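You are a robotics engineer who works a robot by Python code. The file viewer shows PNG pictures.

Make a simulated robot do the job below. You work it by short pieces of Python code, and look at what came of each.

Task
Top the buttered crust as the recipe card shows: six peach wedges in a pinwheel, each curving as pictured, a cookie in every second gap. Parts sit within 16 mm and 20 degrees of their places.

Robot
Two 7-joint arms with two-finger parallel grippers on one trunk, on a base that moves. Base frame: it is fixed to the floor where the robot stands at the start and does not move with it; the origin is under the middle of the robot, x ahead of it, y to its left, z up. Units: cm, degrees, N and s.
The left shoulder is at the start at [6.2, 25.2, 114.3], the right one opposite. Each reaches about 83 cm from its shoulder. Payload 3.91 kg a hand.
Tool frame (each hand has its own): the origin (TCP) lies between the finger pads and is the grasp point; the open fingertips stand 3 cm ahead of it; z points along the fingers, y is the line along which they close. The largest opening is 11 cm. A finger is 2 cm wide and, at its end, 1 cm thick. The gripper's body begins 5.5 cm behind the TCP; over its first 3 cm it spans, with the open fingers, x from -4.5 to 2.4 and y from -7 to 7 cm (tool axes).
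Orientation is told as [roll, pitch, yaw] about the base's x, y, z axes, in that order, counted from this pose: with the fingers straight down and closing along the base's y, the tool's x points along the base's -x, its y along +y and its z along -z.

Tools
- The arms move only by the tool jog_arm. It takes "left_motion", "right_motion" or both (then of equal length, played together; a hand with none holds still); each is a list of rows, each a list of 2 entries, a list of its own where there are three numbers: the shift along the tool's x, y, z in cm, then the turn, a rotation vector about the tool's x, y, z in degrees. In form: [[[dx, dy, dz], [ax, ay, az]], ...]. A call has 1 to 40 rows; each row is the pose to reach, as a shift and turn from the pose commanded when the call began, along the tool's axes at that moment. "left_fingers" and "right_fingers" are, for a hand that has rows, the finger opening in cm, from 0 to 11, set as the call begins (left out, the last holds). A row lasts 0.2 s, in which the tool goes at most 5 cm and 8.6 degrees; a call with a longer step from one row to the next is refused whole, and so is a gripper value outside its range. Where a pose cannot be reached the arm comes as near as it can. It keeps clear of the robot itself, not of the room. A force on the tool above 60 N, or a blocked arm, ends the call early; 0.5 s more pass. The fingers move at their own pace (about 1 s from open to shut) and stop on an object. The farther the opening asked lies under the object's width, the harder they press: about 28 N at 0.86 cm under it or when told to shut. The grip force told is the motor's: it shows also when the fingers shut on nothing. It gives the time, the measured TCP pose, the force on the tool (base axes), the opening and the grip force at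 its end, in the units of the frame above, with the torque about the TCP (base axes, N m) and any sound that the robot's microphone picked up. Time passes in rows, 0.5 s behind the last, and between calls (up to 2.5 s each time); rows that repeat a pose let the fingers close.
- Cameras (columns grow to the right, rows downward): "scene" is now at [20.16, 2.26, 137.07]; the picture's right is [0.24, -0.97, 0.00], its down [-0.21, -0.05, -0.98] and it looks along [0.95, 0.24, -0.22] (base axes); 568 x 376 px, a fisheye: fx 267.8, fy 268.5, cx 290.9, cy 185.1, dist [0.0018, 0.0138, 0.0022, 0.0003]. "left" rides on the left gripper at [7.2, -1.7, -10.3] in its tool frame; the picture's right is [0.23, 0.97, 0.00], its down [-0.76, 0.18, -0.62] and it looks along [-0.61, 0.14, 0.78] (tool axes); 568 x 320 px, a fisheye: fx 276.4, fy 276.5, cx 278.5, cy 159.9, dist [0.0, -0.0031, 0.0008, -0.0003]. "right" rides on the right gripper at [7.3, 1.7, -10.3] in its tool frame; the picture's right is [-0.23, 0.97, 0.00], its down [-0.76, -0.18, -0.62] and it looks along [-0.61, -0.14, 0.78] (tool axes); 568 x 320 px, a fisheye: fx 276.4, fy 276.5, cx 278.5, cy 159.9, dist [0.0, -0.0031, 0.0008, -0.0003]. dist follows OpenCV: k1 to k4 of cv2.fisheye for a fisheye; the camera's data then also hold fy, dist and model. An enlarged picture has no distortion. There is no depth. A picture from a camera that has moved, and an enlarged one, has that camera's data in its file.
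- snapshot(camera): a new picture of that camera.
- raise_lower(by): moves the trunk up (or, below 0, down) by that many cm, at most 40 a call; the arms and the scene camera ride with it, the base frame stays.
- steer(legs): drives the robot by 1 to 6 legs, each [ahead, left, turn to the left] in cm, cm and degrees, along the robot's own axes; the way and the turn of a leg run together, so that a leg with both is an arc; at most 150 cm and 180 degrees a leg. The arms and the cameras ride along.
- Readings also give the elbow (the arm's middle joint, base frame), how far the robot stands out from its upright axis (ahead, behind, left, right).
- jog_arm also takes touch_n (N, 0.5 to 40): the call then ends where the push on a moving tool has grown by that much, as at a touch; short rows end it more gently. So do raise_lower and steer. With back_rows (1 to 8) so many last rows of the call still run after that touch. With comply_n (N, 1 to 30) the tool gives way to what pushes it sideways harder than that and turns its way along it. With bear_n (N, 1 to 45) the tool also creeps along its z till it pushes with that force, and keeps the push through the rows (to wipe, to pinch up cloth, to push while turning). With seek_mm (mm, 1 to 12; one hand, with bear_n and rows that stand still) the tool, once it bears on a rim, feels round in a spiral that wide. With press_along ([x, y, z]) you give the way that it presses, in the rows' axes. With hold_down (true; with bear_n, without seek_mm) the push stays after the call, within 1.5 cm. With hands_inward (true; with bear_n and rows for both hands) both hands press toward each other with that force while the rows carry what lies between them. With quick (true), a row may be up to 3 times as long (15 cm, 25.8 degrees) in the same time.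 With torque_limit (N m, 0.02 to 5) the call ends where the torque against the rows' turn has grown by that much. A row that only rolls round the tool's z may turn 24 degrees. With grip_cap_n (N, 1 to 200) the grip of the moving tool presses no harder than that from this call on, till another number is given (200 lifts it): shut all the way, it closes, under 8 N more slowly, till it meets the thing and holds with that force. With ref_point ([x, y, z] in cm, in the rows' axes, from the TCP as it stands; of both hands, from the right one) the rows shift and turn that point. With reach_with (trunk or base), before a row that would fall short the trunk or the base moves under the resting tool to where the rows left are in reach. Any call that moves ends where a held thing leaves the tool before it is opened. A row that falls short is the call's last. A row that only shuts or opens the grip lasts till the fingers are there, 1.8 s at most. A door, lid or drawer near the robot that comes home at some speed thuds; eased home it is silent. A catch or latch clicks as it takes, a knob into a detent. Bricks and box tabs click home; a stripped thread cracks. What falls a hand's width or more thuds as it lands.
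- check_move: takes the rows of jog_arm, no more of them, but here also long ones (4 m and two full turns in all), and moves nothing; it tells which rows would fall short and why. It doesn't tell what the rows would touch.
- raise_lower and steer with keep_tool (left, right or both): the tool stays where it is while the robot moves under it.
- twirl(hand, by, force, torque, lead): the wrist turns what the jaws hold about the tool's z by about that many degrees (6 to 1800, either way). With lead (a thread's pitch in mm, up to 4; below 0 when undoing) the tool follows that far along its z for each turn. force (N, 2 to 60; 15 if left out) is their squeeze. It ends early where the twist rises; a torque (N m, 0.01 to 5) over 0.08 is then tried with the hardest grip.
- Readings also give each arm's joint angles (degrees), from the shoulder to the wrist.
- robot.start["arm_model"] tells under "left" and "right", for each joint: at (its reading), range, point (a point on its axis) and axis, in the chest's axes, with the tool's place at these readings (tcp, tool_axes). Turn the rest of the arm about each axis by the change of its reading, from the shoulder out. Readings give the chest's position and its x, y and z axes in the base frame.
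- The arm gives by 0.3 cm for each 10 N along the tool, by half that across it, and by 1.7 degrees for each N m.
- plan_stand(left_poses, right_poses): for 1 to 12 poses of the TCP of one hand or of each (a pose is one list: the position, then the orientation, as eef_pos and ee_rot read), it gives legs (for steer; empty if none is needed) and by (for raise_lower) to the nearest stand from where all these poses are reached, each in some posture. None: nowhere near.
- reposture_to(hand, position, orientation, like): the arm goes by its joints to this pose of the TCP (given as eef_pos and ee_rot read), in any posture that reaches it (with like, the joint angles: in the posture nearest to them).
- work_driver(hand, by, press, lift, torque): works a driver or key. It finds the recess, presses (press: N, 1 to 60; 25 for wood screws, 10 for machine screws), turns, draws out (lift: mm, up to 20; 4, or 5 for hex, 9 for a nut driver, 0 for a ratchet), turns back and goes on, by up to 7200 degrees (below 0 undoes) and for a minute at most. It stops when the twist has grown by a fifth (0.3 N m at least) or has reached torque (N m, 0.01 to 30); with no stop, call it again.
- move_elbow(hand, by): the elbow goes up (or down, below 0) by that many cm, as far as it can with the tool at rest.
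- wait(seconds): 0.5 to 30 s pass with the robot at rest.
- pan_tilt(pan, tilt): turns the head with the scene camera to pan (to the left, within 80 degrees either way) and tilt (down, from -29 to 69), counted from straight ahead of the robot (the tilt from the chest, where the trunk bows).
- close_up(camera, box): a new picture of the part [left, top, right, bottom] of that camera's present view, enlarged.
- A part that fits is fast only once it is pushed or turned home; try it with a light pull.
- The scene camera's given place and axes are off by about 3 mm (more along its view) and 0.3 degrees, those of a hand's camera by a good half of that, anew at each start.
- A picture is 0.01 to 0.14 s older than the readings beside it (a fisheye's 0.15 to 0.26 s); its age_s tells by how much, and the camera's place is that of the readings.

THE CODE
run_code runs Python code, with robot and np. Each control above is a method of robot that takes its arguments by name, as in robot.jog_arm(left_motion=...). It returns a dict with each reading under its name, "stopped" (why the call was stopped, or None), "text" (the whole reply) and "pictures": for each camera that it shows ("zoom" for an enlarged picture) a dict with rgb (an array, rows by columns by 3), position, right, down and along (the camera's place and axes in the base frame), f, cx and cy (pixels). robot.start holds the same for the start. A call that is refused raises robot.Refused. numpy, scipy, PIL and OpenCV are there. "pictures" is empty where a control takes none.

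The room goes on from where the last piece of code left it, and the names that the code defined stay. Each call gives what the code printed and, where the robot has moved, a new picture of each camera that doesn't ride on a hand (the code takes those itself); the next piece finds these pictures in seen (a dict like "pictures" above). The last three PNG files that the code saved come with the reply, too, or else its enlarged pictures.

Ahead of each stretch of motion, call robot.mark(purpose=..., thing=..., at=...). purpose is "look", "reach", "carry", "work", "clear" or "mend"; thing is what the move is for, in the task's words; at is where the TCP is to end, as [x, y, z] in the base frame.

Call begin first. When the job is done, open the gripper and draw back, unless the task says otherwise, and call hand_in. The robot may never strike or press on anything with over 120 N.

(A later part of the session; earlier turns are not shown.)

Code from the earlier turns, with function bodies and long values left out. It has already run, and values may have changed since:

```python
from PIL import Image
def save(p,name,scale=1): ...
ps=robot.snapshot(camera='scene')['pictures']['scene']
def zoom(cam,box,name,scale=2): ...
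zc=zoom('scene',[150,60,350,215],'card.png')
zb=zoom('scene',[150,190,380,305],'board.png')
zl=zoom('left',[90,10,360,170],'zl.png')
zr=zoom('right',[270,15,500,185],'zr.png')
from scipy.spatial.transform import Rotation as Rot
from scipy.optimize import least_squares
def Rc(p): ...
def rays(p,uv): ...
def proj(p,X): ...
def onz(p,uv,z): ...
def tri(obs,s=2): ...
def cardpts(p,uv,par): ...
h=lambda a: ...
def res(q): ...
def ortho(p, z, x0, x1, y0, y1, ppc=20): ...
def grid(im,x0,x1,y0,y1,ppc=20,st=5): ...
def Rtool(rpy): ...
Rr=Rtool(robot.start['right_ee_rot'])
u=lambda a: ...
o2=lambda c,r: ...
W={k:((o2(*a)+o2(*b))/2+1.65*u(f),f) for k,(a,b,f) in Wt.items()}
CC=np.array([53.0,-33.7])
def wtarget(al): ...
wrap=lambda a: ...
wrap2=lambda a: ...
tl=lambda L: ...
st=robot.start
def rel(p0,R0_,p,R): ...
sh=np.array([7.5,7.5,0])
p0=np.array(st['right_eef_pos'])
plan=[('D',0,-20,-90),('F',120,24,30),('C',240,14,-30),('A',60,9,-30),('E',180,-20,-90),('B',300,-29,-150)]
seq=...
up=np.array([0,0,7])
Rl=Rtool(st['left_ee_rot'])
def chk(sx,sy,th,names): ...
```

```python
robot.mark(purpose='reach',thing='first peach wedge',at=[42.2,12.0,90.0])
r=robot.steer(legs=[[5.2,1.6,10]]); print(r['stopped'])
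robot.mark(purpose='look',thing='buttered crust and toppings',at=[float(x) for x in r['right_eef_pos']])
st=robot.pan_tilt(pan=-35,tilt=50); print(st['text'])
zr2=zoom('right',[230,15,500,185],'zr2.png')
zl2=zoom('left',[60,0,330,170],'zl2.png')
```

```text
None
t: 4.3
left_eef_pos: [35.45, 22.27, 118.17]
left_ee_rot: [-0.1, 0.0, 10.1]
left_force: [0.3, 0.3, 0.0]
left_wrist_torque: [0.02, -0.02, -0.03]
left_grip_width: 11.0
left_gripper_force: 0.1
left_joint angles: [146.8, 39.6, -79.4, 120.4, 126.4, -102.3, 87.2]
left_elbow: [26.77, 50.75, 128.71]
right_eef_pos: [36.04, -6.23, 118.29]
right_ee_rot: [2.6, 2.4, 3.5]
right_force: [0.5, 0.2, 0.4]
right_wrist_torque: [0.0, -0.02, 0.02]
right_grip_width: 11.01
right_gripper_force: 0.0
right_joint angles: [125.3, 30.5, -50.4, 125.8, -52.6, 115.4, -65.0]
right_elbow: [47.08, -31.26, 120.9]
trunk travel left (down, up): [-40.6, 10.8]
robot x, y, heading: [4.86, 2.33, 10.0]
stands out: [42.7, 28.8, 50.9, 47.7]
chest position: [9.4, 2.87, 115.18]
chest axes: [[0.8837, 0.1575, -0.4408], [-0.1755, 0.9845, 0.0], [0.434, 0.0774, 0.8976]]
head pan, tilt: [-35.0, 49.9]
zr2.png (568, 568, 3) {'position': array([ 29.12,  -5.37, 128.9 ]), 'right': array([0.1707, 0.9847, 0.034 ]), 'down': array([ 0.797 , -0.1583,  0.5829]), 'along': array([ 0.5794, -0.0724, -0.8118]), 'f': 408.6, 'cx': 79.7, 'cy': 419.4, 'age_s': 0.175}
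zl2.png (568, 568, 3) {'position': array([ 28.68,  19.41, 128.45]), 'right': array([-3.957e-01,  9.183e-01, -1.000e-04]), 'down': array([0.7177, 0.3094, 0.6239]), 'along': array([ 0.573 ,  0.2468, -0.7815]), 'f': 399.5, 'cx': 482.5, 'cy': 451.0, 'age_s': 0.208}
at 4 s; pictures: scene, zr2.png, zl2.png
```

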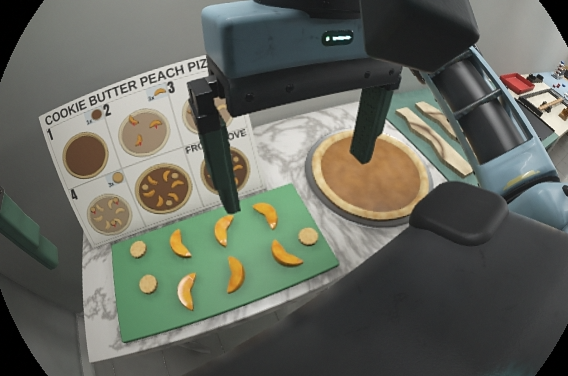

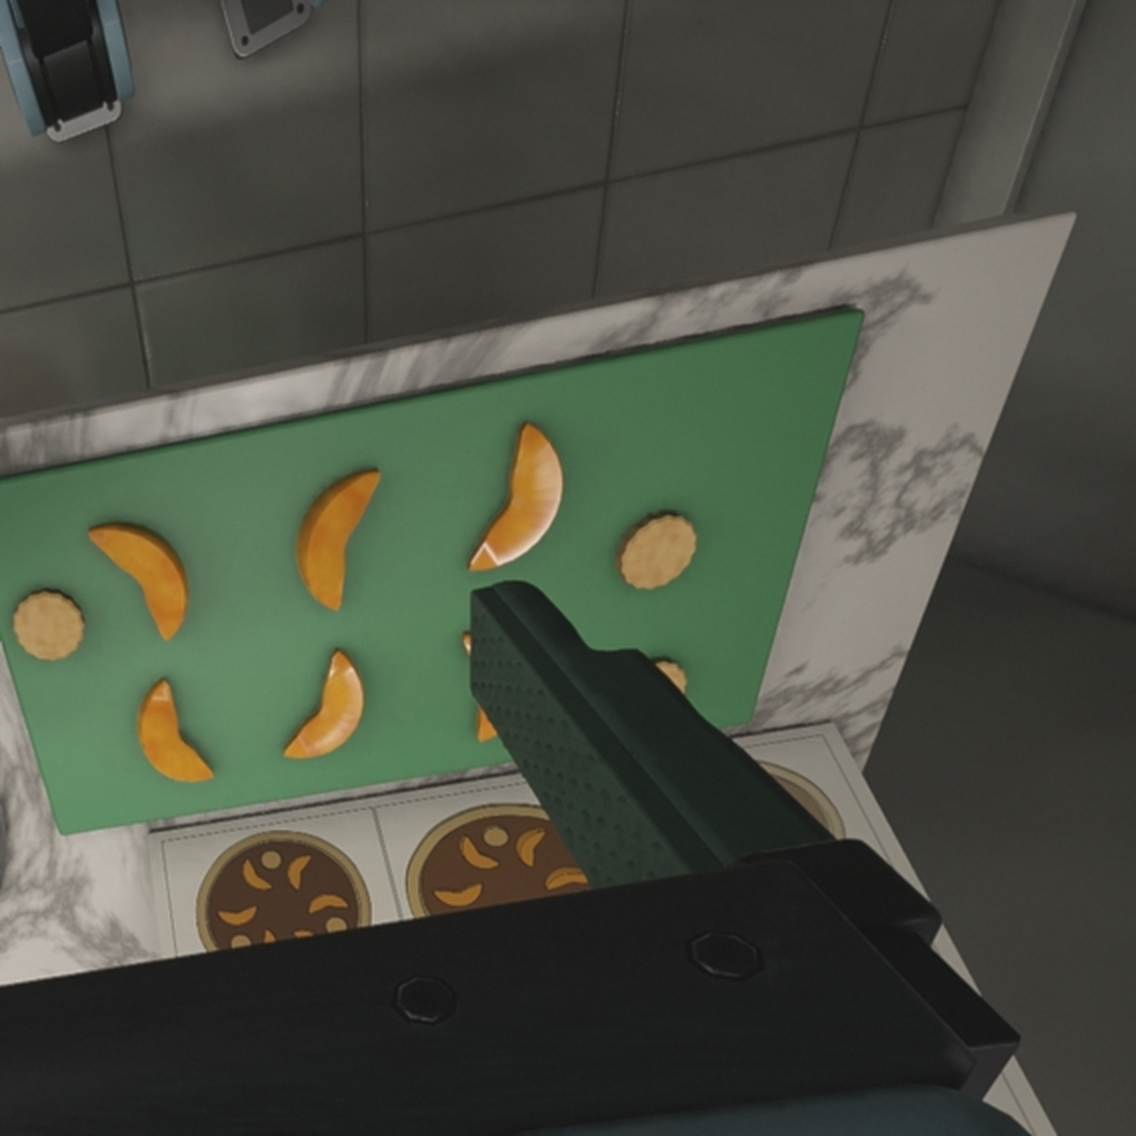

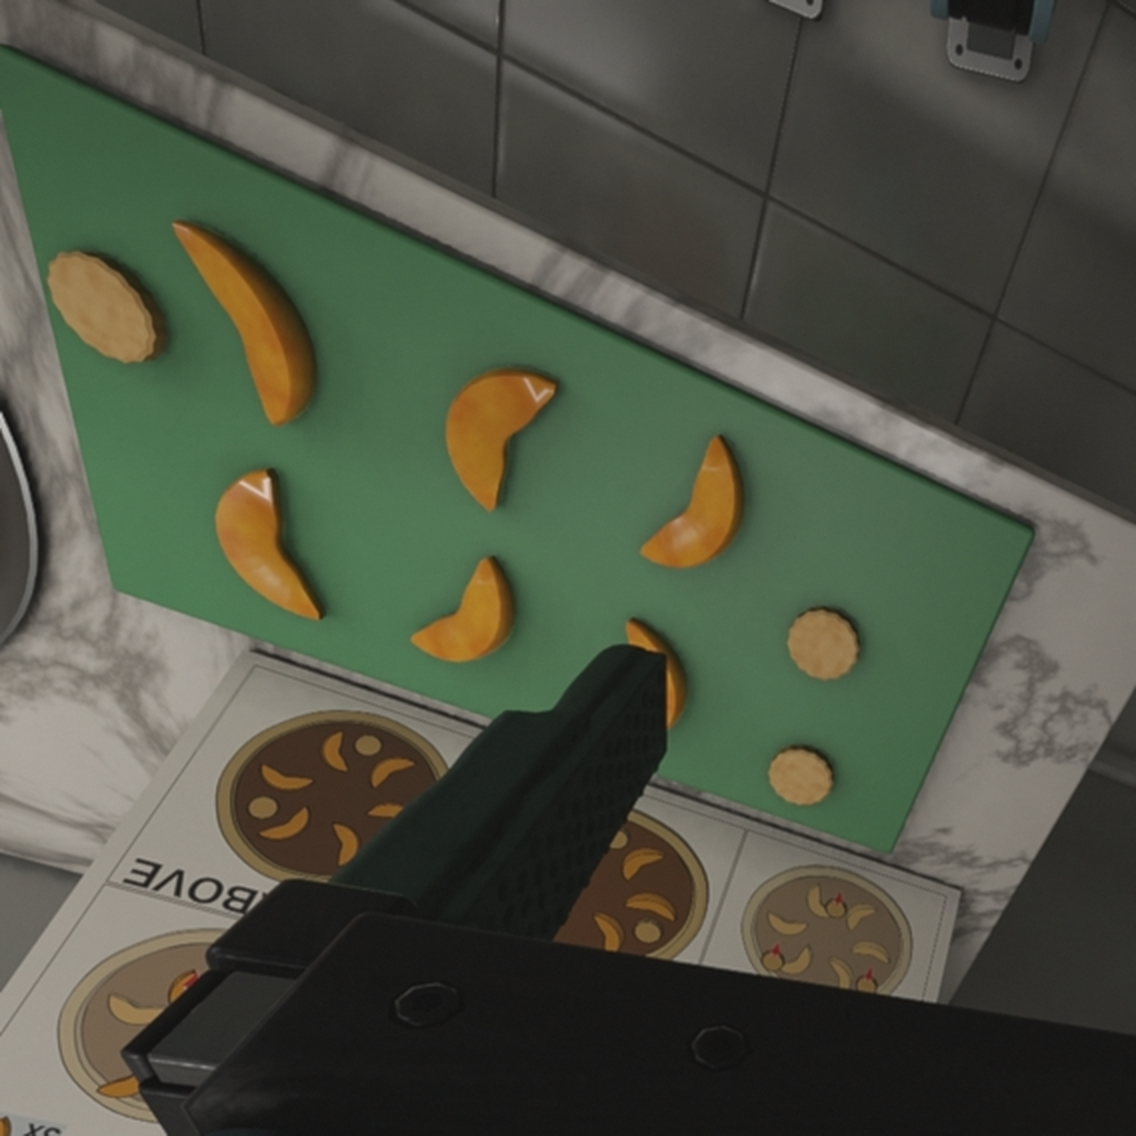

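```python
zp2=robot.close_up(camera='scene',box=[300,115,440,235])['pictures']['zoom']
zb2=robot.close_up(camera='scene',box=[105,175,345,345])['pictures']['zoom']
from scipy.spatial.transform import Slerp
def pose(hand='right'): return np.array(st[hand+'_eef_pos'],float),Rtool(st[hand+'_ee_rot'])
def rounded(pts,rad):
    pts=[np.array(p,float) for p in pts]; out=[pts[0]]
    for i in range(1,len(pts)-1):
        a,b,c=pts[i-1:i+2]; la=np.linalg.norm(a-b);lc=np.linalg.norm(c-b)
        ra,rc=rad[i-1]
        A=b+(a-b)/la*min(ra,la*(0.8 if i==1 else 0.5)); C=b+(c-b)/lc*min(rc,lc*(0.8 if i==len(pts)-2 else 0.5))
        out+=list(np.linspace(out[-1],A,40)[1:])
        out+=[(1-t)**2*A+2*t*(1-t)*b+t*t*C for t in np.linspace(0,1,40)[1:]]
    out+=list(np.linspace(out[-1],pts[-1],40)[1:])
    return np.array(out)
def mkpath(pts,rpy,hand='right',rad=None,v=4.2,w=7.5,turn=(0,0),n=None,v0=0.7,acc=0.9):
    # rounded path through pts; the hand turns between turn[0] cm after the start and turn[1] cm before the end
    p0,Ra=pose(hand); Rb=Rtool(rpy)
    P=rounded([p0]+list(pts),rad or [(8,8)]*len(pts))
    s=np.r_[0,np.cumsum(np.linalg.norm(np.diff(P,axis=0),axis=1))];L=s[-1]
    S=np.linspace(0,L,600); P=np.c_[[np.interp(S,s,P[:,i]) for i in range(3)]].T
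    x=np.clip((S-turn[0])/max(L-turn[0]-turn[1],1e-6),0,1)
    g=np.clip(np.minimum(x,1-x)/0.15,0,1); fr=np.cumsum(g);fr=(fr-fr[0])/(fr[-1]-fr[0])
    ang=np.degrees(Rot.from_matrix(Ra.T@Rb).magnitude())
    vel=np.minimum(v,np.sqrt(v0**2+2*acc*np.minimum(S,L-S)))
    dt=np.maximum(np.diff(S)/vel[1:],np.diff(fr)*ang/w); t=np.r_[0,np.cumsum(dt)]
    n=n or max(1,int(np.ceil(t[-1])))
    tt=np.linspace(0,t[-1],n+1)[1:]; sl=Slerp([0,1],Rot.from_matrix([Ra,Rb]))
    return [rel(p0,Ra,[np.interp(q,t,P[:,i]) for i in range(3)],sl(min(1,np.interp(q,t,fr))).as_matrix()) for q in tt]
def jog(**k):
    global st
    st=robot.jog_arm(**k)
    print('t',st['t'],'stop',st['stopped'],st['right_eef_pos'],st['right_ee_rot'],'F',st['right_force'],'w',st['right_grip_width'],'g',st['right_gripper_force'],'q',st['right_joint angles'],[ (a,st[a]) for a in st if a not in robot.start])
    return st
g=W['D'][0]
rows=mkpath([[*g,102],[*g,95]],[0,0,-20],rad=[(12,5)],v=3.5,turn=(0,1))
Rb=Rot.from_euler('z',10,degrees=True).as_matrix()
lrows=mkpath([Rb@[28,38,112]+[5,2,0]],[0,0,30],hand='left',n=len(rows)-3); lrows+= [lrows[-1]]*3
c=robot.check_move(right_motion=rows,left_motion=lrows)['text'];print(len(rows),c)
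if 'every row' in c:
    robot.mark(purpose='reach',thing='first peach wedge',at=[float(g[0]),float(g[1]),90.0])
    jog(right_motion=rows,left_motion=lrows,right_fingers=4.6)
    print(st['text'])
    pr=robot.snapshot(camera='right')['pictures']['right'];save(pr,'r.png',2)
    zD=zoom('right',[180,30,390,220],'zD.png')
```

```text
12 every row is in reach
t 6.2 stop stopped in row 8 (left hand): the arm was blocked (upper arm on something outside); the commanded pose is now the measured one [40.04, 5.34, 108.09] [0.9, 1.7, -9.3] F [-0.4, -0.1, -0.1] w 4.56 g 0.1 q [128.6, 19.7, -79.6, 117.2, -71.7, 95.9, -60.8] [("left joints allow a turn about the tool's z of", [250.0, -90.0]), ("right joints allow a turn about the tool's z of", [250.0, -110.0]), ('the left upper arm leant on something, up to 25 N', ''), ('stops so far', 1), ('stopped in row 8 (left hand)', 'the arm was blocked (upper arm on something outside); the commanded pose is now the measured one')]
t: 6.2
left_eef_pos: [28.55, 38.84, 113.38]
left_ee_rot: [-0.1, 0.0, 25.9]
left_force: [0.1, 0.1, 0.5]
left_wrist_torque: [0.04, 0.02, 0.01]
left_grip_width: 11.0
left_gripper_force: 0.0
left_joint angles: [143.7, 76.3, -79.3, 135.0, 122.9, -110.5, 81.3]
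left_elbow: [10.22, 60.76, 120.11]
right_eef_pos: [40.04, 5.34, 108.09]
right_ee_rot: [0.9, 1.7, -9.3]
right_force: [-0.4, -0.1, -0.1]
right_wrist_torque: [-0.01, 0.02, 0.03]
right_grip_width: 4.56
right_gripper_force: 0.1
right_joint angles: [128.6, 19.7, -79.6, 117.2, -71.7, 95.9, -60.8]
right_elbow: [48.07, -24.56, 121.99]
left joints allow a turn about the tool's z of: [250.0, -90.0]
right joints allow a turn about the tool's z of: [250.0, -110.0]
the left upper arm leant on something, up to 25 N
trunk travel left (down, up): [-40.8, 10.6]
robot x, y, heading: [4.86, 2.33, 10.0]
stands out: [44.3, 28.7, 63.5, 39.8]
chest position: [9.51, 2.82, 115.43]
chest axes: [[0.8846, 0.1578, -0.4388], [-0.1753, 0.9845, 0.0008], [0.4322, 0.0762, 0.8986]]
head pan, tilt: [-35.0, 49.9]
stops so far: 1
stopped in row 8 (left hand): the arm was blocked (upper arm on something outside); the commanded pose is now the measured one
zD.png (568, 568, 3) {'position': array([ 33.38,   8.02, 118.42]), 'right': array([0.3805, 0.9247, 0.0077]), 'down': array([ 0.7385, -0.3089,  0.5994]), 'along': array([ 0.5567, -0.2223, -0.8005]), 'f': 653.6, 'cx': 264.1, 'cy': 384.1, 'age_s': 0.194}
at 6 s; pictures: scene, r.png, zD.png
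```

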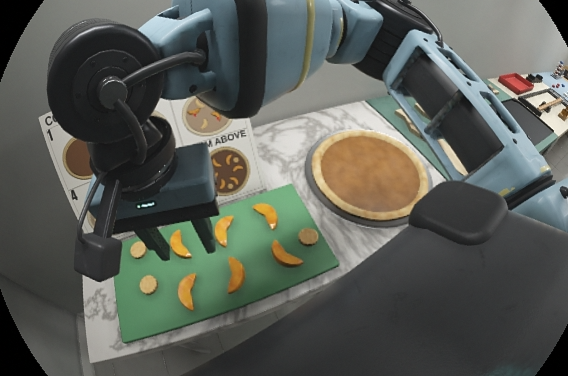

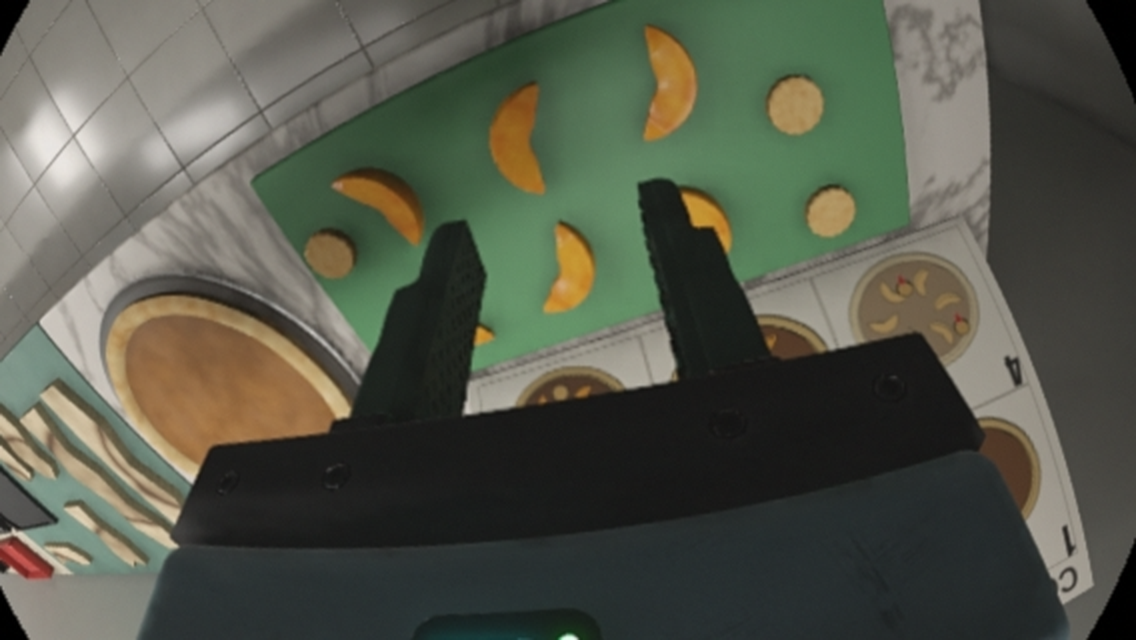

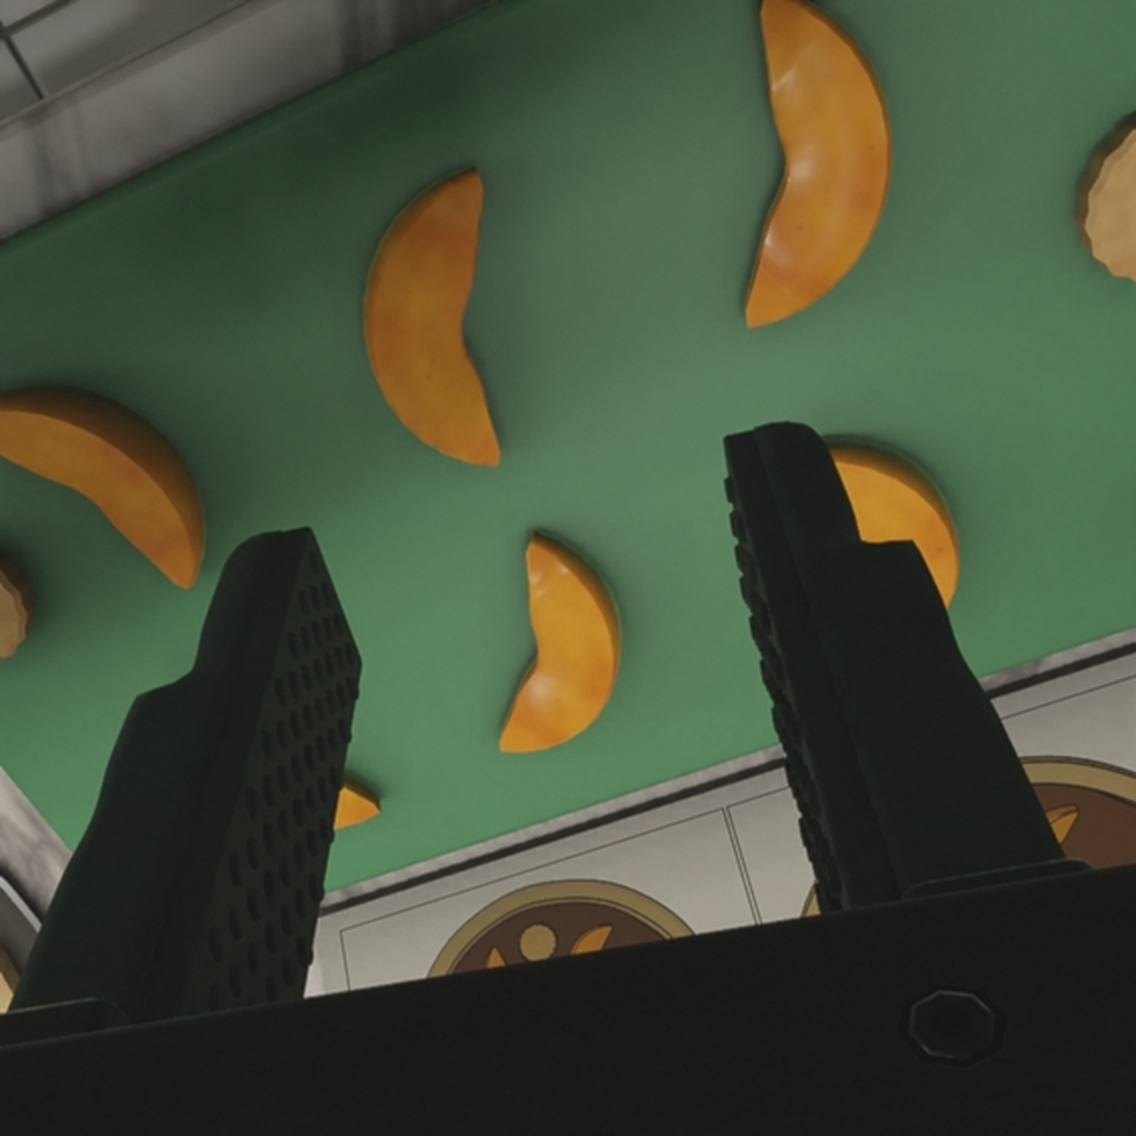

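```python
pl=robot.snapshot(camera='left'); print(pl['text']); pl=pl['pictures']['left'];save(pl,'l.png',2)
print({k:v for k,v in pl.items() if k!='rgb'})
zp3=zoom('scene',[300,115,440,235],'zp3.png')
```

```text
taken
{'position': array([ 22.77,  34.17, 123.6 ]), 'right': array([-0.6298,  0.7768, -0.0031]), 'down': array([0.6065, 0.4943, 0.6228]), 'along': array([ 0.4854,  0.3903, -0.7823]), 'f': 276.4, 'cx': 278.5, 'cy': 159.9, 'fy': 276.5, 'dist': array([ 0.    , -0.0031,  0.0008, -0.0003]), 'model': 'fisheye', 'age_s': 0.228}
zp3.png (568, 568, 3) {'position': array([ 23.12,   0.64, 131.52]), 'right': array([-4.214e-01, -9.069e-01,  1.000e-04]), 'down': array([-0.6949,  0.3228, -0.6425]), 'along': array([ 0.5827, -0.2708, -0.7662]), 'f': 941.9, 'cx': -32.4, 'cy': 325.6, 'age_s': 0.244}
at 6 s; pictures: l.png, zp3.png
```

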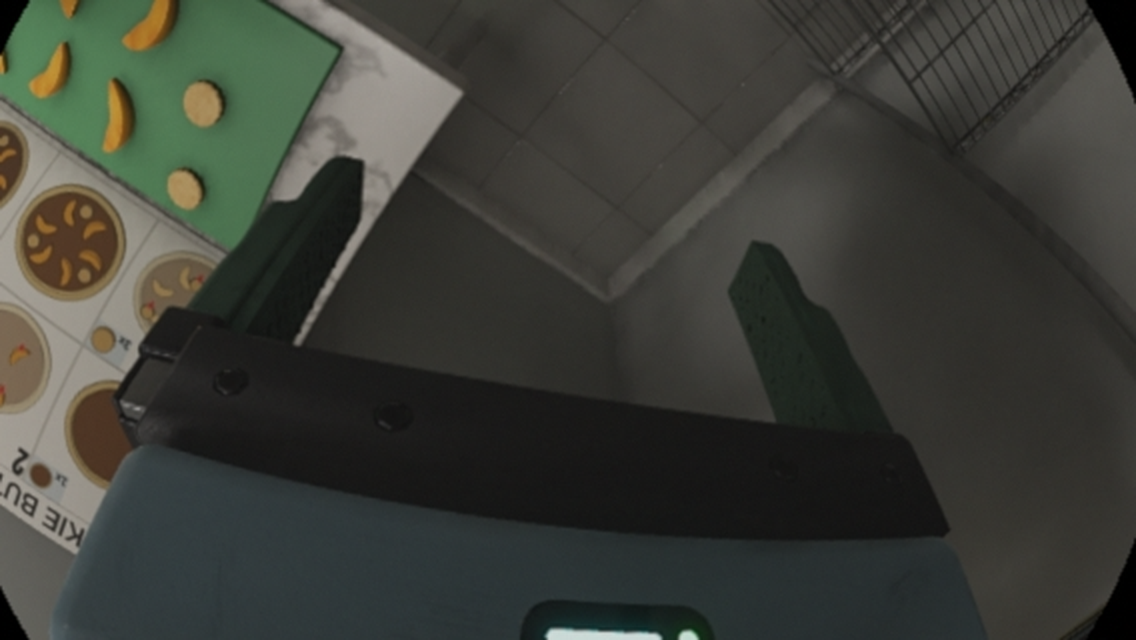

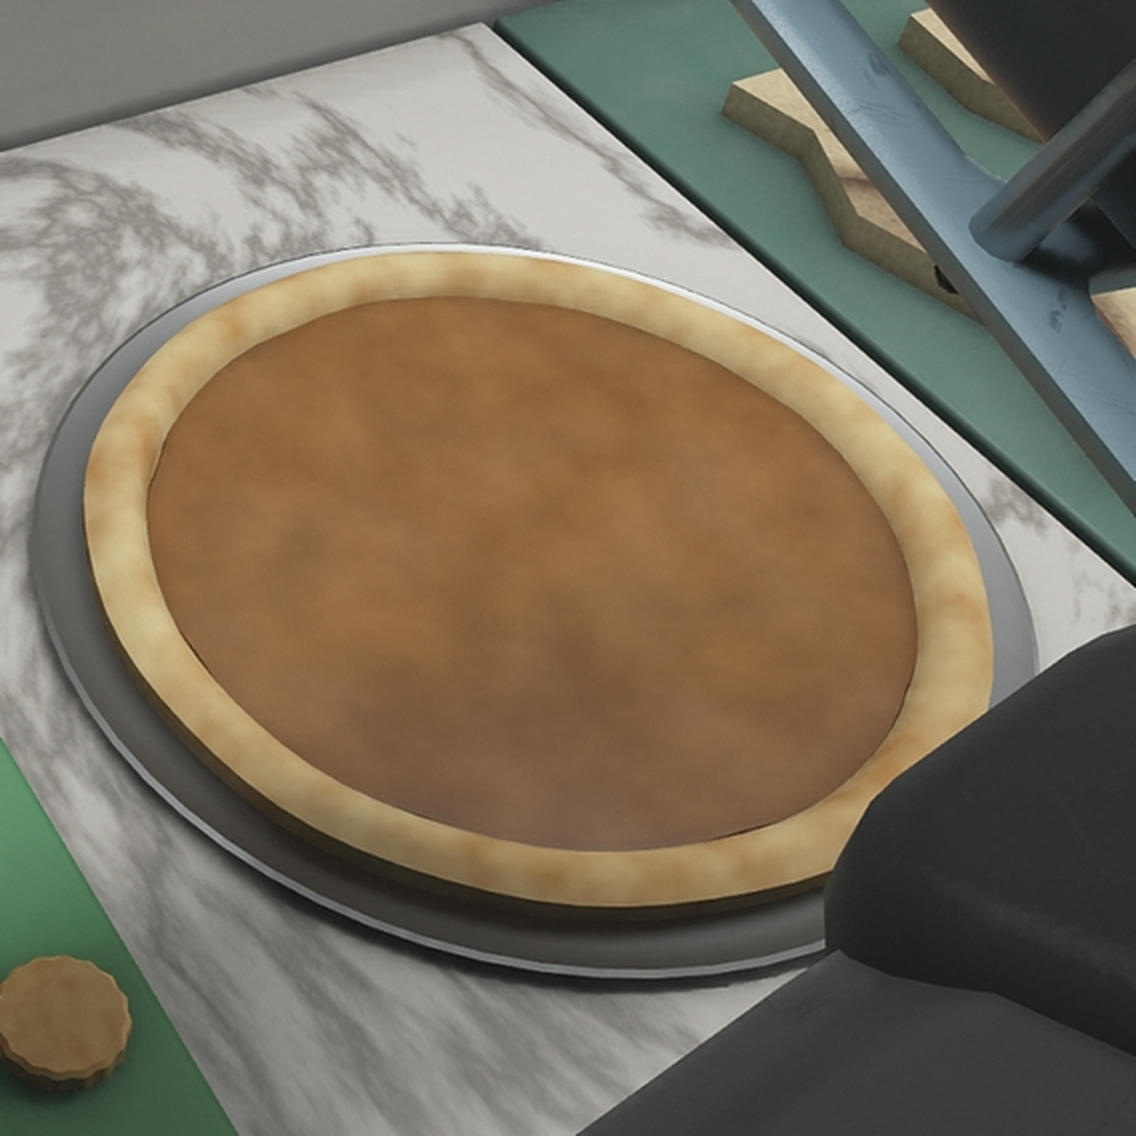

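```python
zk=zoom('left',[380,0,568,180],'zk.png')
print('post foot',onz(pl,h([(815,66)]),0))
d=rays(pl,h([(840,80),(955,152),(1130,325)]));o=pl['position']
for y in (62,65,68): print(y,(o+d*((y-o[1])/d[:,1])[:,None]).round(1).tolist())
lp,lR=pose('left');rp,rR=pose()
for P in ([31.5,33,115],[33,34,114.5]):
    L=[rel(lp,lR,P,Rtool([0,0,20]))]
    for k,a,y0,b,y1 in seq:
        if k in('D','cLn','cLf'):
            a=np.array(a);rows=[rel(rp,rR,p,Rtool([0,0,y])) for p,y in [(a+up,y0),(a,y0),(a+up,y0)]]
            print(P,k,robot.check_move(right_motion=rows,left_motion=L*3)['text'][:150])
```

```text
zk.png (568, 568, 3) {'position': array([ 22.77,  34.17, 123.6 ]), 'right': array([-0.6298,  0.7768, -0.0031]), 'down': array([0.6065, 0.4943, 0.6228]), 'along': array([ 0.4854,  0.3903, -0.7823]), 'f': 250.6, 'cx': 30.3, 'cy': 537.3, 'age_s': 0.228}
post foot [[ 2.24208114 94.66095329  0.        ]]
62 [[13.2, 62.0, 72.9], [12.8, 62.0, 92.2], [13.4, 62.0, 111.0]]
65 [[12.2, 65.0, 67.4], [11.8, 65.0, 88.8], [12.4, 65.0, 109.6]]
68 [[11.2, 68.0, 61.9], [10.7, 68.0, 85.4], [11.4, 68.0, 108.3]]
[31.5, 33, 115] D every row is in reach
[31.5, 33, 115] cLf every row is in reach
[31.5, 33, 115] cLn every row is in reach
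[33, 34, 114.5] D every row is in reach
[33, 34, 114.5] cLf every row is in reach
[33, 34, 114.5] cLn every row is in reach
at 6 s; pictures: scene, zk.png
```

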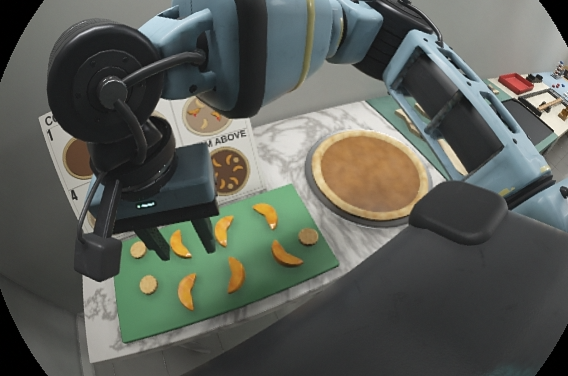

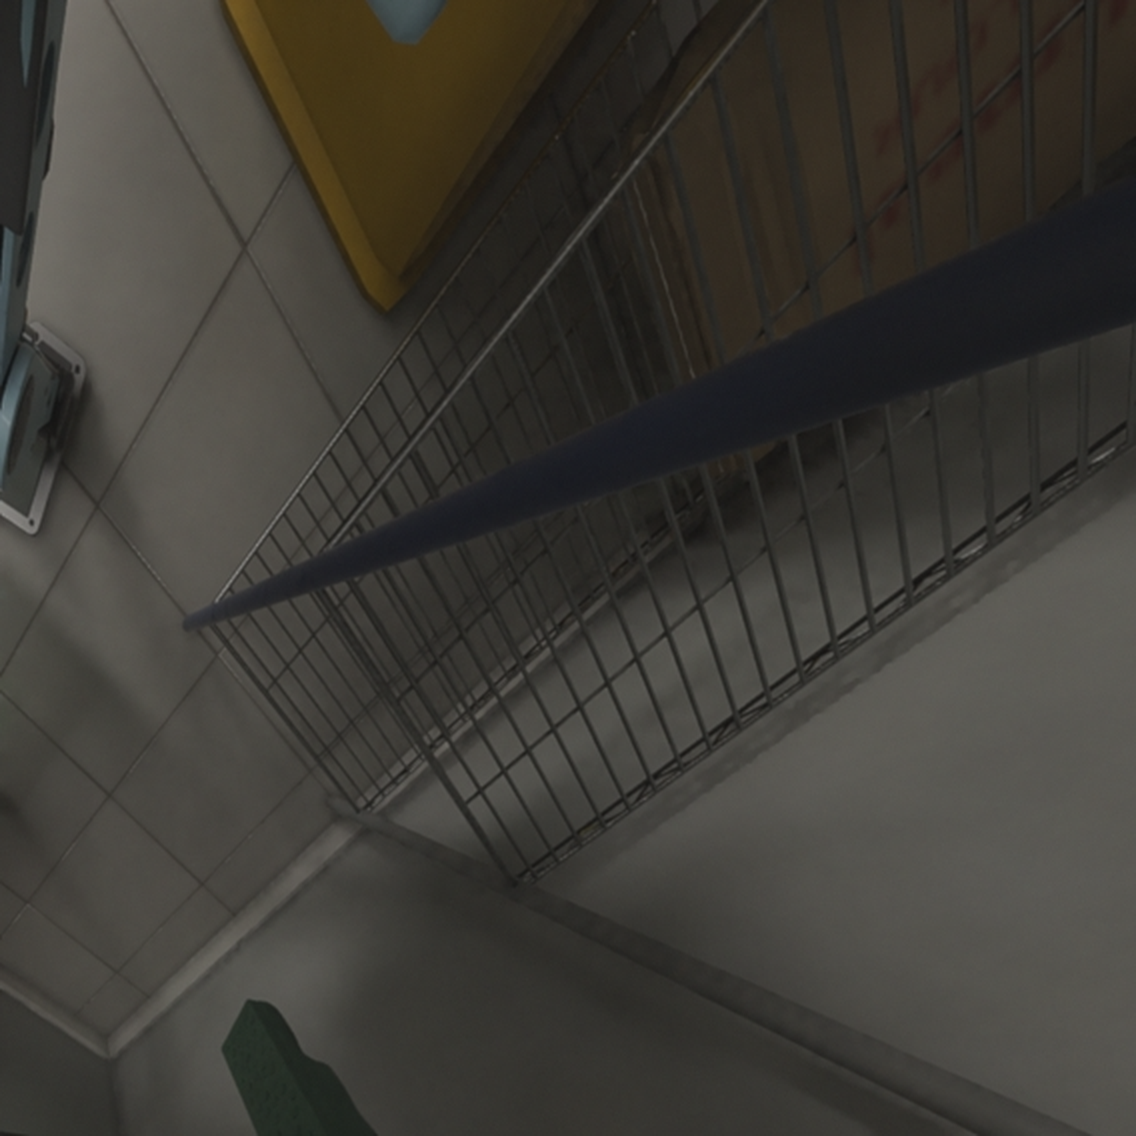

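```python
print('front post',onz(zk,h([(188,622)]),0))
def jog(**k):
    global st
    st=robot.jog_arm(**k)
    print('t',st['t'],'stop',st['stopped'],st['right_eef_pos'],st['right_ee_rot'],'F',st['right_force'],'w',st['right_grip_width'],'g',st['right_gripper_force'],'q',st['right_joint angles'],'el',st['right_elbow'],[ (a,st[a]) for a in st if a not in robot.start and 'allow a turn' not in a and a!='stops so far'])
    return st
robot.mark(purpose='mend',thing='left arm clear of the rack',at=[33,34,114.5])
jog(left_motion=mkpath([[33,34,114.5]],[0,0,20],hand='left'))
print(st['left_elbow'],st['left_eef_pos'])
assert st['stopped'] is None
g=W['D'][0]
rows=mkpath([[*g,100],[*g,95]],[0,0,-20],rad=[(7,4)],v=3.5,turn=(0,1))
robot.mark(purpose='reach',thing='first peach wedge',at=[float(g[0]),float(g[1]),90.0])
jog(right_motion=rows)
pr1=pr
pr2=robot.snapshot(camera='right')['pictures']['right'];save(pr2,'r.png',2)
zD2=zoom('right',[180,10,390,200],'zD.png')
zD3=zoom('right',[100,60,500,260],'zD3.png')
```

```text
front post [[ 2.35341639 47.03557074  0.        ]]
t 7.6 stop None [39.93, 5.3, 108.06] [0.8, 1.5, -9.1] F [-0.3, 0.3, -0.2] w 4.56 g 0.0 q [128.6, 19.8, -79.5, 117.3, -71.6, 96.0, -60.9] el [48.07, -24.56, 121.99] [('the left upper arm leant on something, up to 12 N', '')]
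[17.39, 58.28, 122.66] [32.85, 34.13, 114.7]
t 9.5 stop None [42.33, 12.09, 94.82] [0.2, -0.2, -20.1] F [0.3, -0.2, 0.0] w 4.56 g 0.0 q [118.1, 8.8, -93.5, 106.6, -88.9, 86.2, -52.1] el [48.88, -18.32, 115.63] []
zD.png (568, 568, 3) {'position': array([ 36.03,  16.31, 105.07]), 'right': array([0.5489, 0.8359, 0.0044]), 'down': array([ 0.6525, -0.4318,  0.6228]), 'along': array([ 0.5224, -0.339 , -0.7825]), 'f': 634.3, 'cx': 264.1, 'cy': 438.8, 'age_s': 0.192}
zD3.png (568, 568, 3) {'position': array([ 36.03,  16.31, 105.07]), 'right': array([0.5489, 0.8359, 0.0044]), 'down': array([ 0.6525, -0.4318,  0.6228]), 'along': array([ 0.5224, -0.339 , -0.7825]), 'f': 298.6, 'cx': 238.2, 'cy': 283.7, 'age_s': 0.192}
at 9 s; pictures: scene, r.png, zD.png, zD3.png
```

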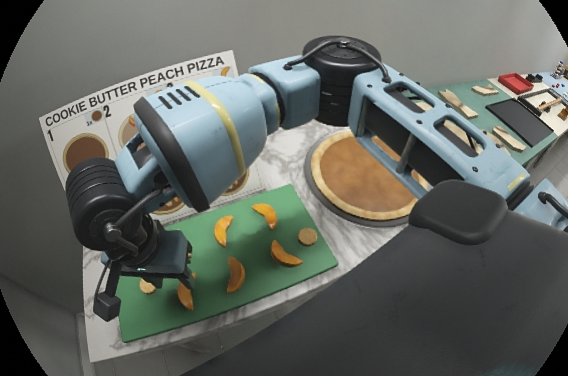

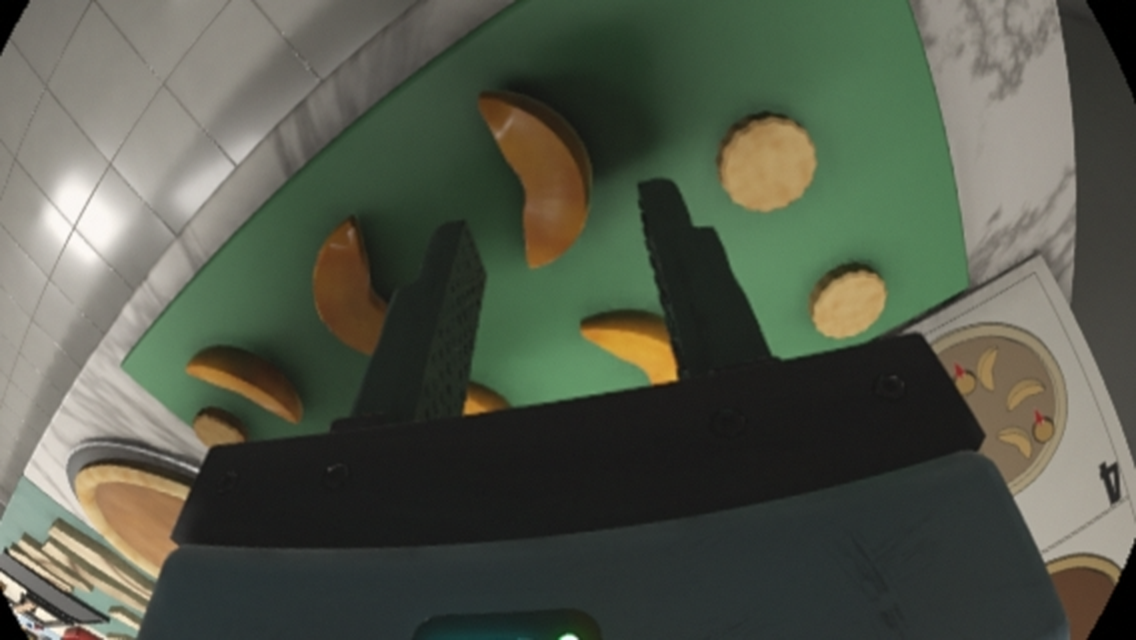

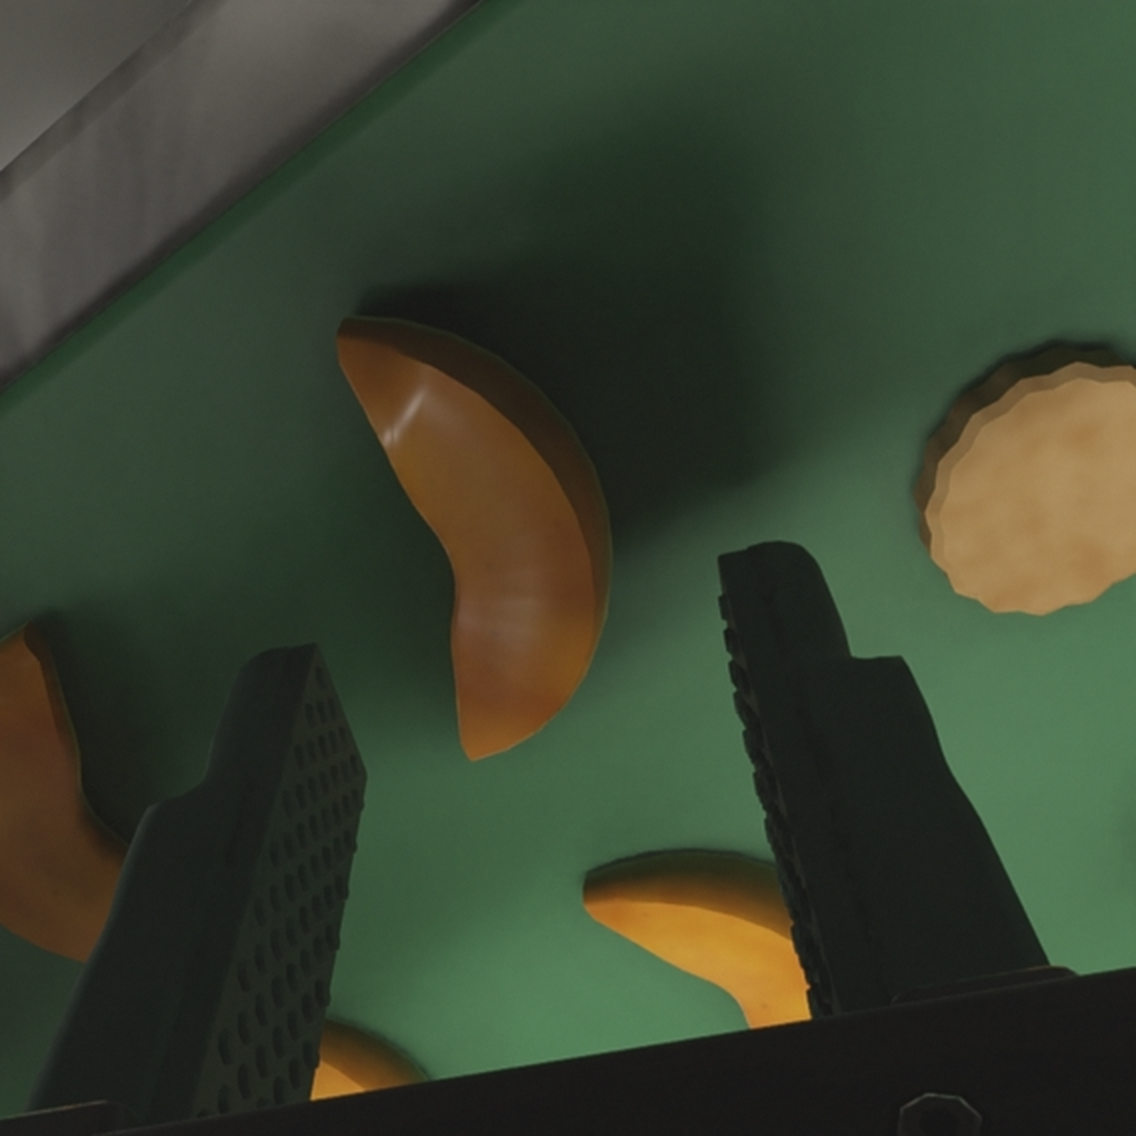

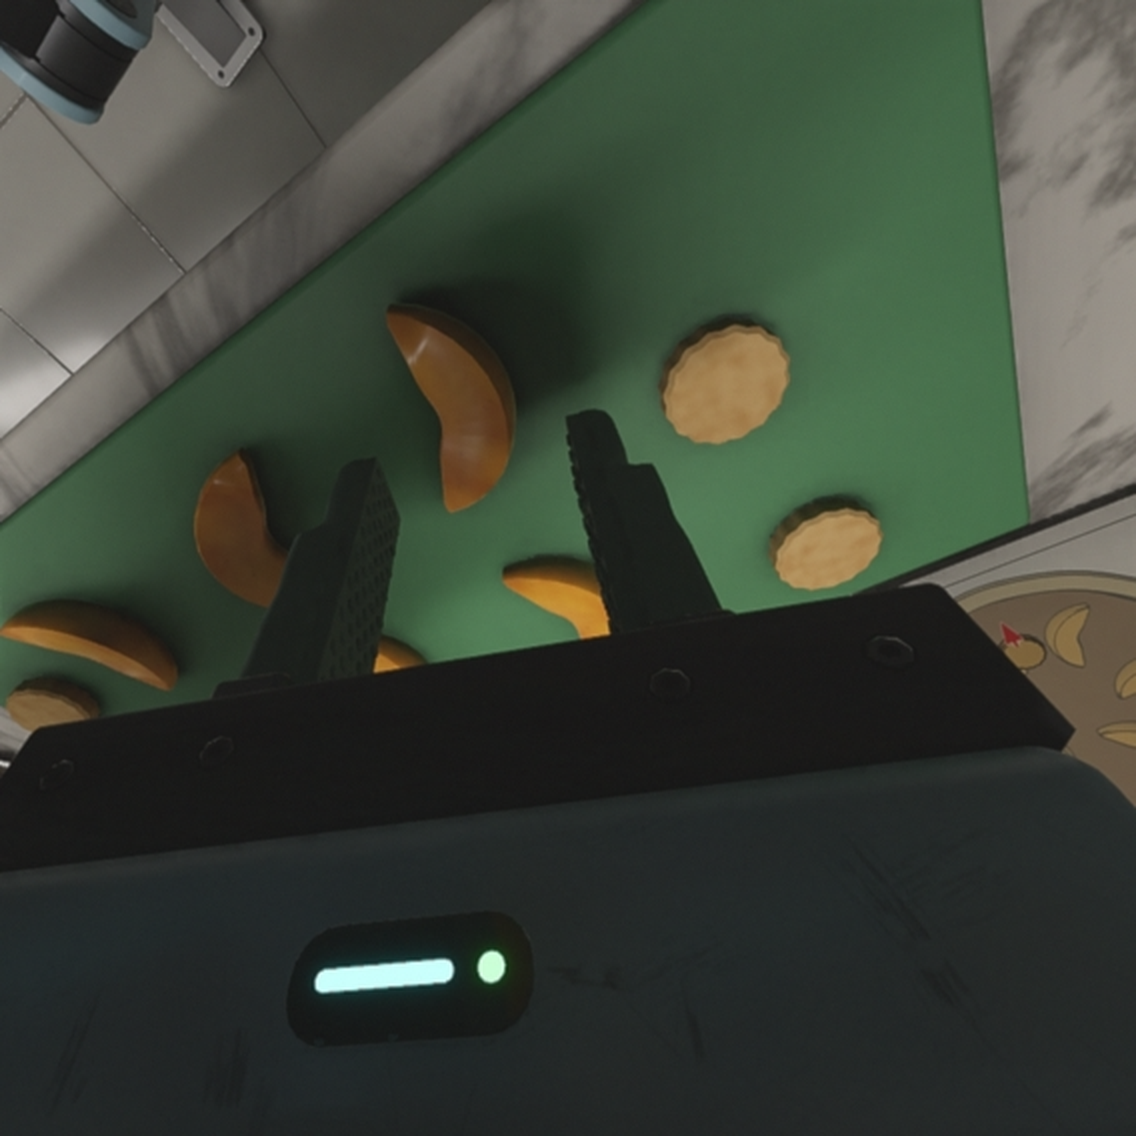

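```python
T={
'board near right':[(zb,(1105,768)),(zl,(71,294)),(zr,(32,604)),(pr1,(250,183)),(pr2,(121,367))],
'board near left':[(zb,(30,759)),(zl,(1070,535)),(zr,(1049,232)),(zr2,(864,311)),(zl2,(1034,532)),(pl,(343,48))],
'board far right':[(zb,(1012,356)),(zl,(185,745)),(zr,(154,930)),(zr2,(61,836)),(zl2,(114,589))],
'board far left':[(zl,(937,882)),(zr,(942,698)),(zr2,(752,721)),(zl2,(891,854)),(zD3,(1029,525)),(pr1,(910,226))],
'cookie R':[(zb,(1006,589)),(zl,(173,500)),(zr,(135,724)),(zr2,(48,625)),(pr1,(328,255))],
'cookie Ln':[(zb,(287,542)),(zl,(856,687)),(zr,(816,534)),(zr2,(659,551)),(zl2,(823,644)),(zD3,(726,388)),(pr1,(797,106))],
'cookie Lf':[(zb,(311,395)),(zl,(840,821)),(zr,(818,683)),(zl2,(800,776)),(zD3,(827,550)),(pr1,(831,213))],
'F tip near':[(zb,(946,688)),(zl,(232,415)),(zr,(173,625)),(zr2,(90,532)),(zl2,(172,224))],
'F tip far':[(zb,(864,548)),(zl,(325,574)),(zr,(262,718)),(zr2,(168,639)),(zl2,(276,425)),(zD,(190,589))],
'D tip near':[(zb,(417,710)),(zl,(741,506)),(zr,(652,428)),(zr2,(527,424)),(zl2,(719,436)),(zD2,(338,336))],
'D tip far':[(zb,(500,562)),(zl,(670,631)),(zr,(596,590)),(zr2,(470,569)),(zl2,(641,553)),(zD,(748,327)),(zD2,(473,760))],
'card bl':[(zc,(132,941)),(zl,(1013,909)),(zr,(1043,680)),(zr2,(834,723)),(zl2,(961,889)),(pr2,(1040,256))],
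'card inner br':[(zc,(1022,936)),(zr,(261,922)),(zr2,(161,841)),(zl2,(254,666)),(zD,(341,931))],
}
Rcams=[zr,zr2,zD,zD2,zD3,pr1,pr2];Lcams=[zl,zl2,pl]
cid=lambda p:0 if any(p is q for q in Rcams) else 1 if any(p is q for q in Lcams) else 2
for k,v in T.items(): print(k,*tri(v),'| R only',*tri([o for o in v if cid(o[0])==0]))
def corr(p,d):
    q=dict(p);R=Rc(p); q['position']=np.array(p['position'])+R@d[:3]; R2=R@Rot.from_rotvec(d[3:],degrees=True).as_matrix()
    q['right'],q['down'],q['along']=R2.T; return q
keys=list(T)
def ba(x):
    D=x[:18].reshape(3,6);X=x[18:].reshape(-1,3);r=[]
    for i,k in enumerate(keys):
        for p,uv in T[k]:
            q=corr(p,D[cid(p)]);d=rays(q,h(uv))[0];e=X[i]-q['position'];r+=list((e-d*(e@d))/(0.05+0.0015*np.linalg.norm(e)))
    r+=list((D/np.array([[.15]*6,[.15]*6,[.3]*6])).ravel())
    r+=list((X[:4,2]-X[:4,2].mean())/0.03)+list((X[4:7,2]-X[4:7,2].mean())/0.03)+list((X[7:11,2]-X[7:11,2].mean())/0.05)
    return r
sol=least_squares(ba,np.r_[np.zeros(18),np.ravel([tri(T[k])[0] for k in keys])])
DC=sol.x[:18].reshape(3,6);print(DC.round(2),np.std(sol.fun))
for k,X in zip(keys,sol.x[18:].reshape(-1,3)):print(k,X.round(2))
# fingertip corners in the tool frame
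p,R=pose()
for q in (zD2,corr(zD2,DC[0])):
    d=rays(q,h([(317,644),(367,775),(719,556)]))@R;o=R.T@(q['position']-p)
    print((o+d*((3-o[2])/d[:,2])[:,None]).round(2).tolist())
B=(36,48,6,18)
Image.fromarray(np.hstack([grid(ortho(corr(q,DC[cid(q)]),87.5,*B,40),*B,40,2) for q in (zD2,zD,zl2)])).save('o.png')
```

```text
board near right [ 36.79 -15.27  86.67] [0.24, 0.05, 0.09, 0.21, 0.18] | R only [ 36.84 -15.27  86.74] [0.1, 0.19, 0.15]
board near left [36.65 26.46 86.99] [0.08, 0.19, 0.23, 0.13, 0.02, 0.24] | R only [36.57 25.69 87.93] [0.02, 0.02]
board far right [ 57.62 -15.24  86.72] [0.33, 0.09, 0.18, 0.12, 0.05] | R only [ 57.46 -15.1   87.14] [0.02, 0.02]
board far left [57.36 26.53 87.04] [0.24, 0.28, 0.02, 0.1, 0.15, 0.2] | R only [57.09 26.2  87.45] [0.22, 0.02, 0.06, 0.19]
cookie R [ 43.68 -12.39  87.93] [0.2, 0.14, 0.13, 0.1, 0.16] | R only [ 43.6  -12.34  88.27] [0.05, 0.07, 0.1]
cookie Ln [45.66 18.7  87.91] [0.04, 0.12, 0.11, 0.02, 0.02, 0.19, 0.22] | R only [45.64 18.64 88.02] [0.08, 0.02, 0.18, 0.22]
cookie Lf [53.68 19.75 87.86] [0.17, 0.14, 0.13, 0.04, 0.11, 0.25] | R only [53.58 19.69 87.98] [0.14, 0.13, 0.23]
F tip near [39.63 -9.31 87.66] [0.33, 0.04, 0.09, 0.09, 0.17] | R only [39.75 -9.28 87.54] [0.04, 0.04]
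F tip far [45.79 -6.46 87.62] [0.23, 0.1, 0.14, 0.06, 0.07, 0.11] | R only [45.67 -6.41 88.  ] [0.05, 0.03, 0.03]
D tip near [38.57 11.7  87.56] [0.14, 0.13, 0.1, 0.06, 0.05, 0.16] | R only [38.64 11.67 87.67] [0.04, 0.06, 0.06]
D tip far [44.91  9.32 87.72] [0.08, 0.12, 0.14, 0.02, 0.02, 0.22, 0.16] | R only [44.91  9.31 87.79] [0.1, 0.02, 0.23, 0.16]
card bl [58.76 31.92 86.51] [0.2, 0.25, 0.15, 0.03, 0.22, 0.08] | R only [58.78 31.84 86.61] [0.07, 0.04, 0.03]
card inner br [59.28 -9.12 86.82] [0.23, 0.15, 0.05, 0.1, 0.08] | R only [59.21 -9.06 86.94] [0.1, 0.01, 0.1]
[[-0.06  0.06  0.03 -0.04  0.02 -0.07]
 [-0.14  0.06  0.04 -0.08 -0.11  0.11]
 [ 0.01 -0.18  0.19  0.04 -0.13 -0.5 ]] 0.5376909564707829
board near right [ 36.89 -15.26  86.93]
board near left [36.77 26.37 86.94]
board far right [ 57.64 -15.24  86.94]
board far left [57.54 26.46 86.94]
cookie R [ 43.78 -12.45  88.04]
cookie Ln [45.7  18.58 88.04]
cookie Lf [53.64 19.63 88.04]
F tip near [39.75 -9.38 87.76]
F tip far [45.86 -6.53 87.76]
D tip near [38.65 11.58 87.74]
D tip far [45.    9.23 87.75]
card bl [58.74 31.76 86.63]
card inner br [59.27 -9.12 87.03]
[[1.05, -2.17, 3.0], [-0.83, -2.16, 3.0], [1.06, 2.54, 3.0]]
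[[0.98, -2.25, 3.0], [-0.9, -2.24, 3.0], [1.0, 2.46, 3.0]]
at 9 s; pictures: o.png
```

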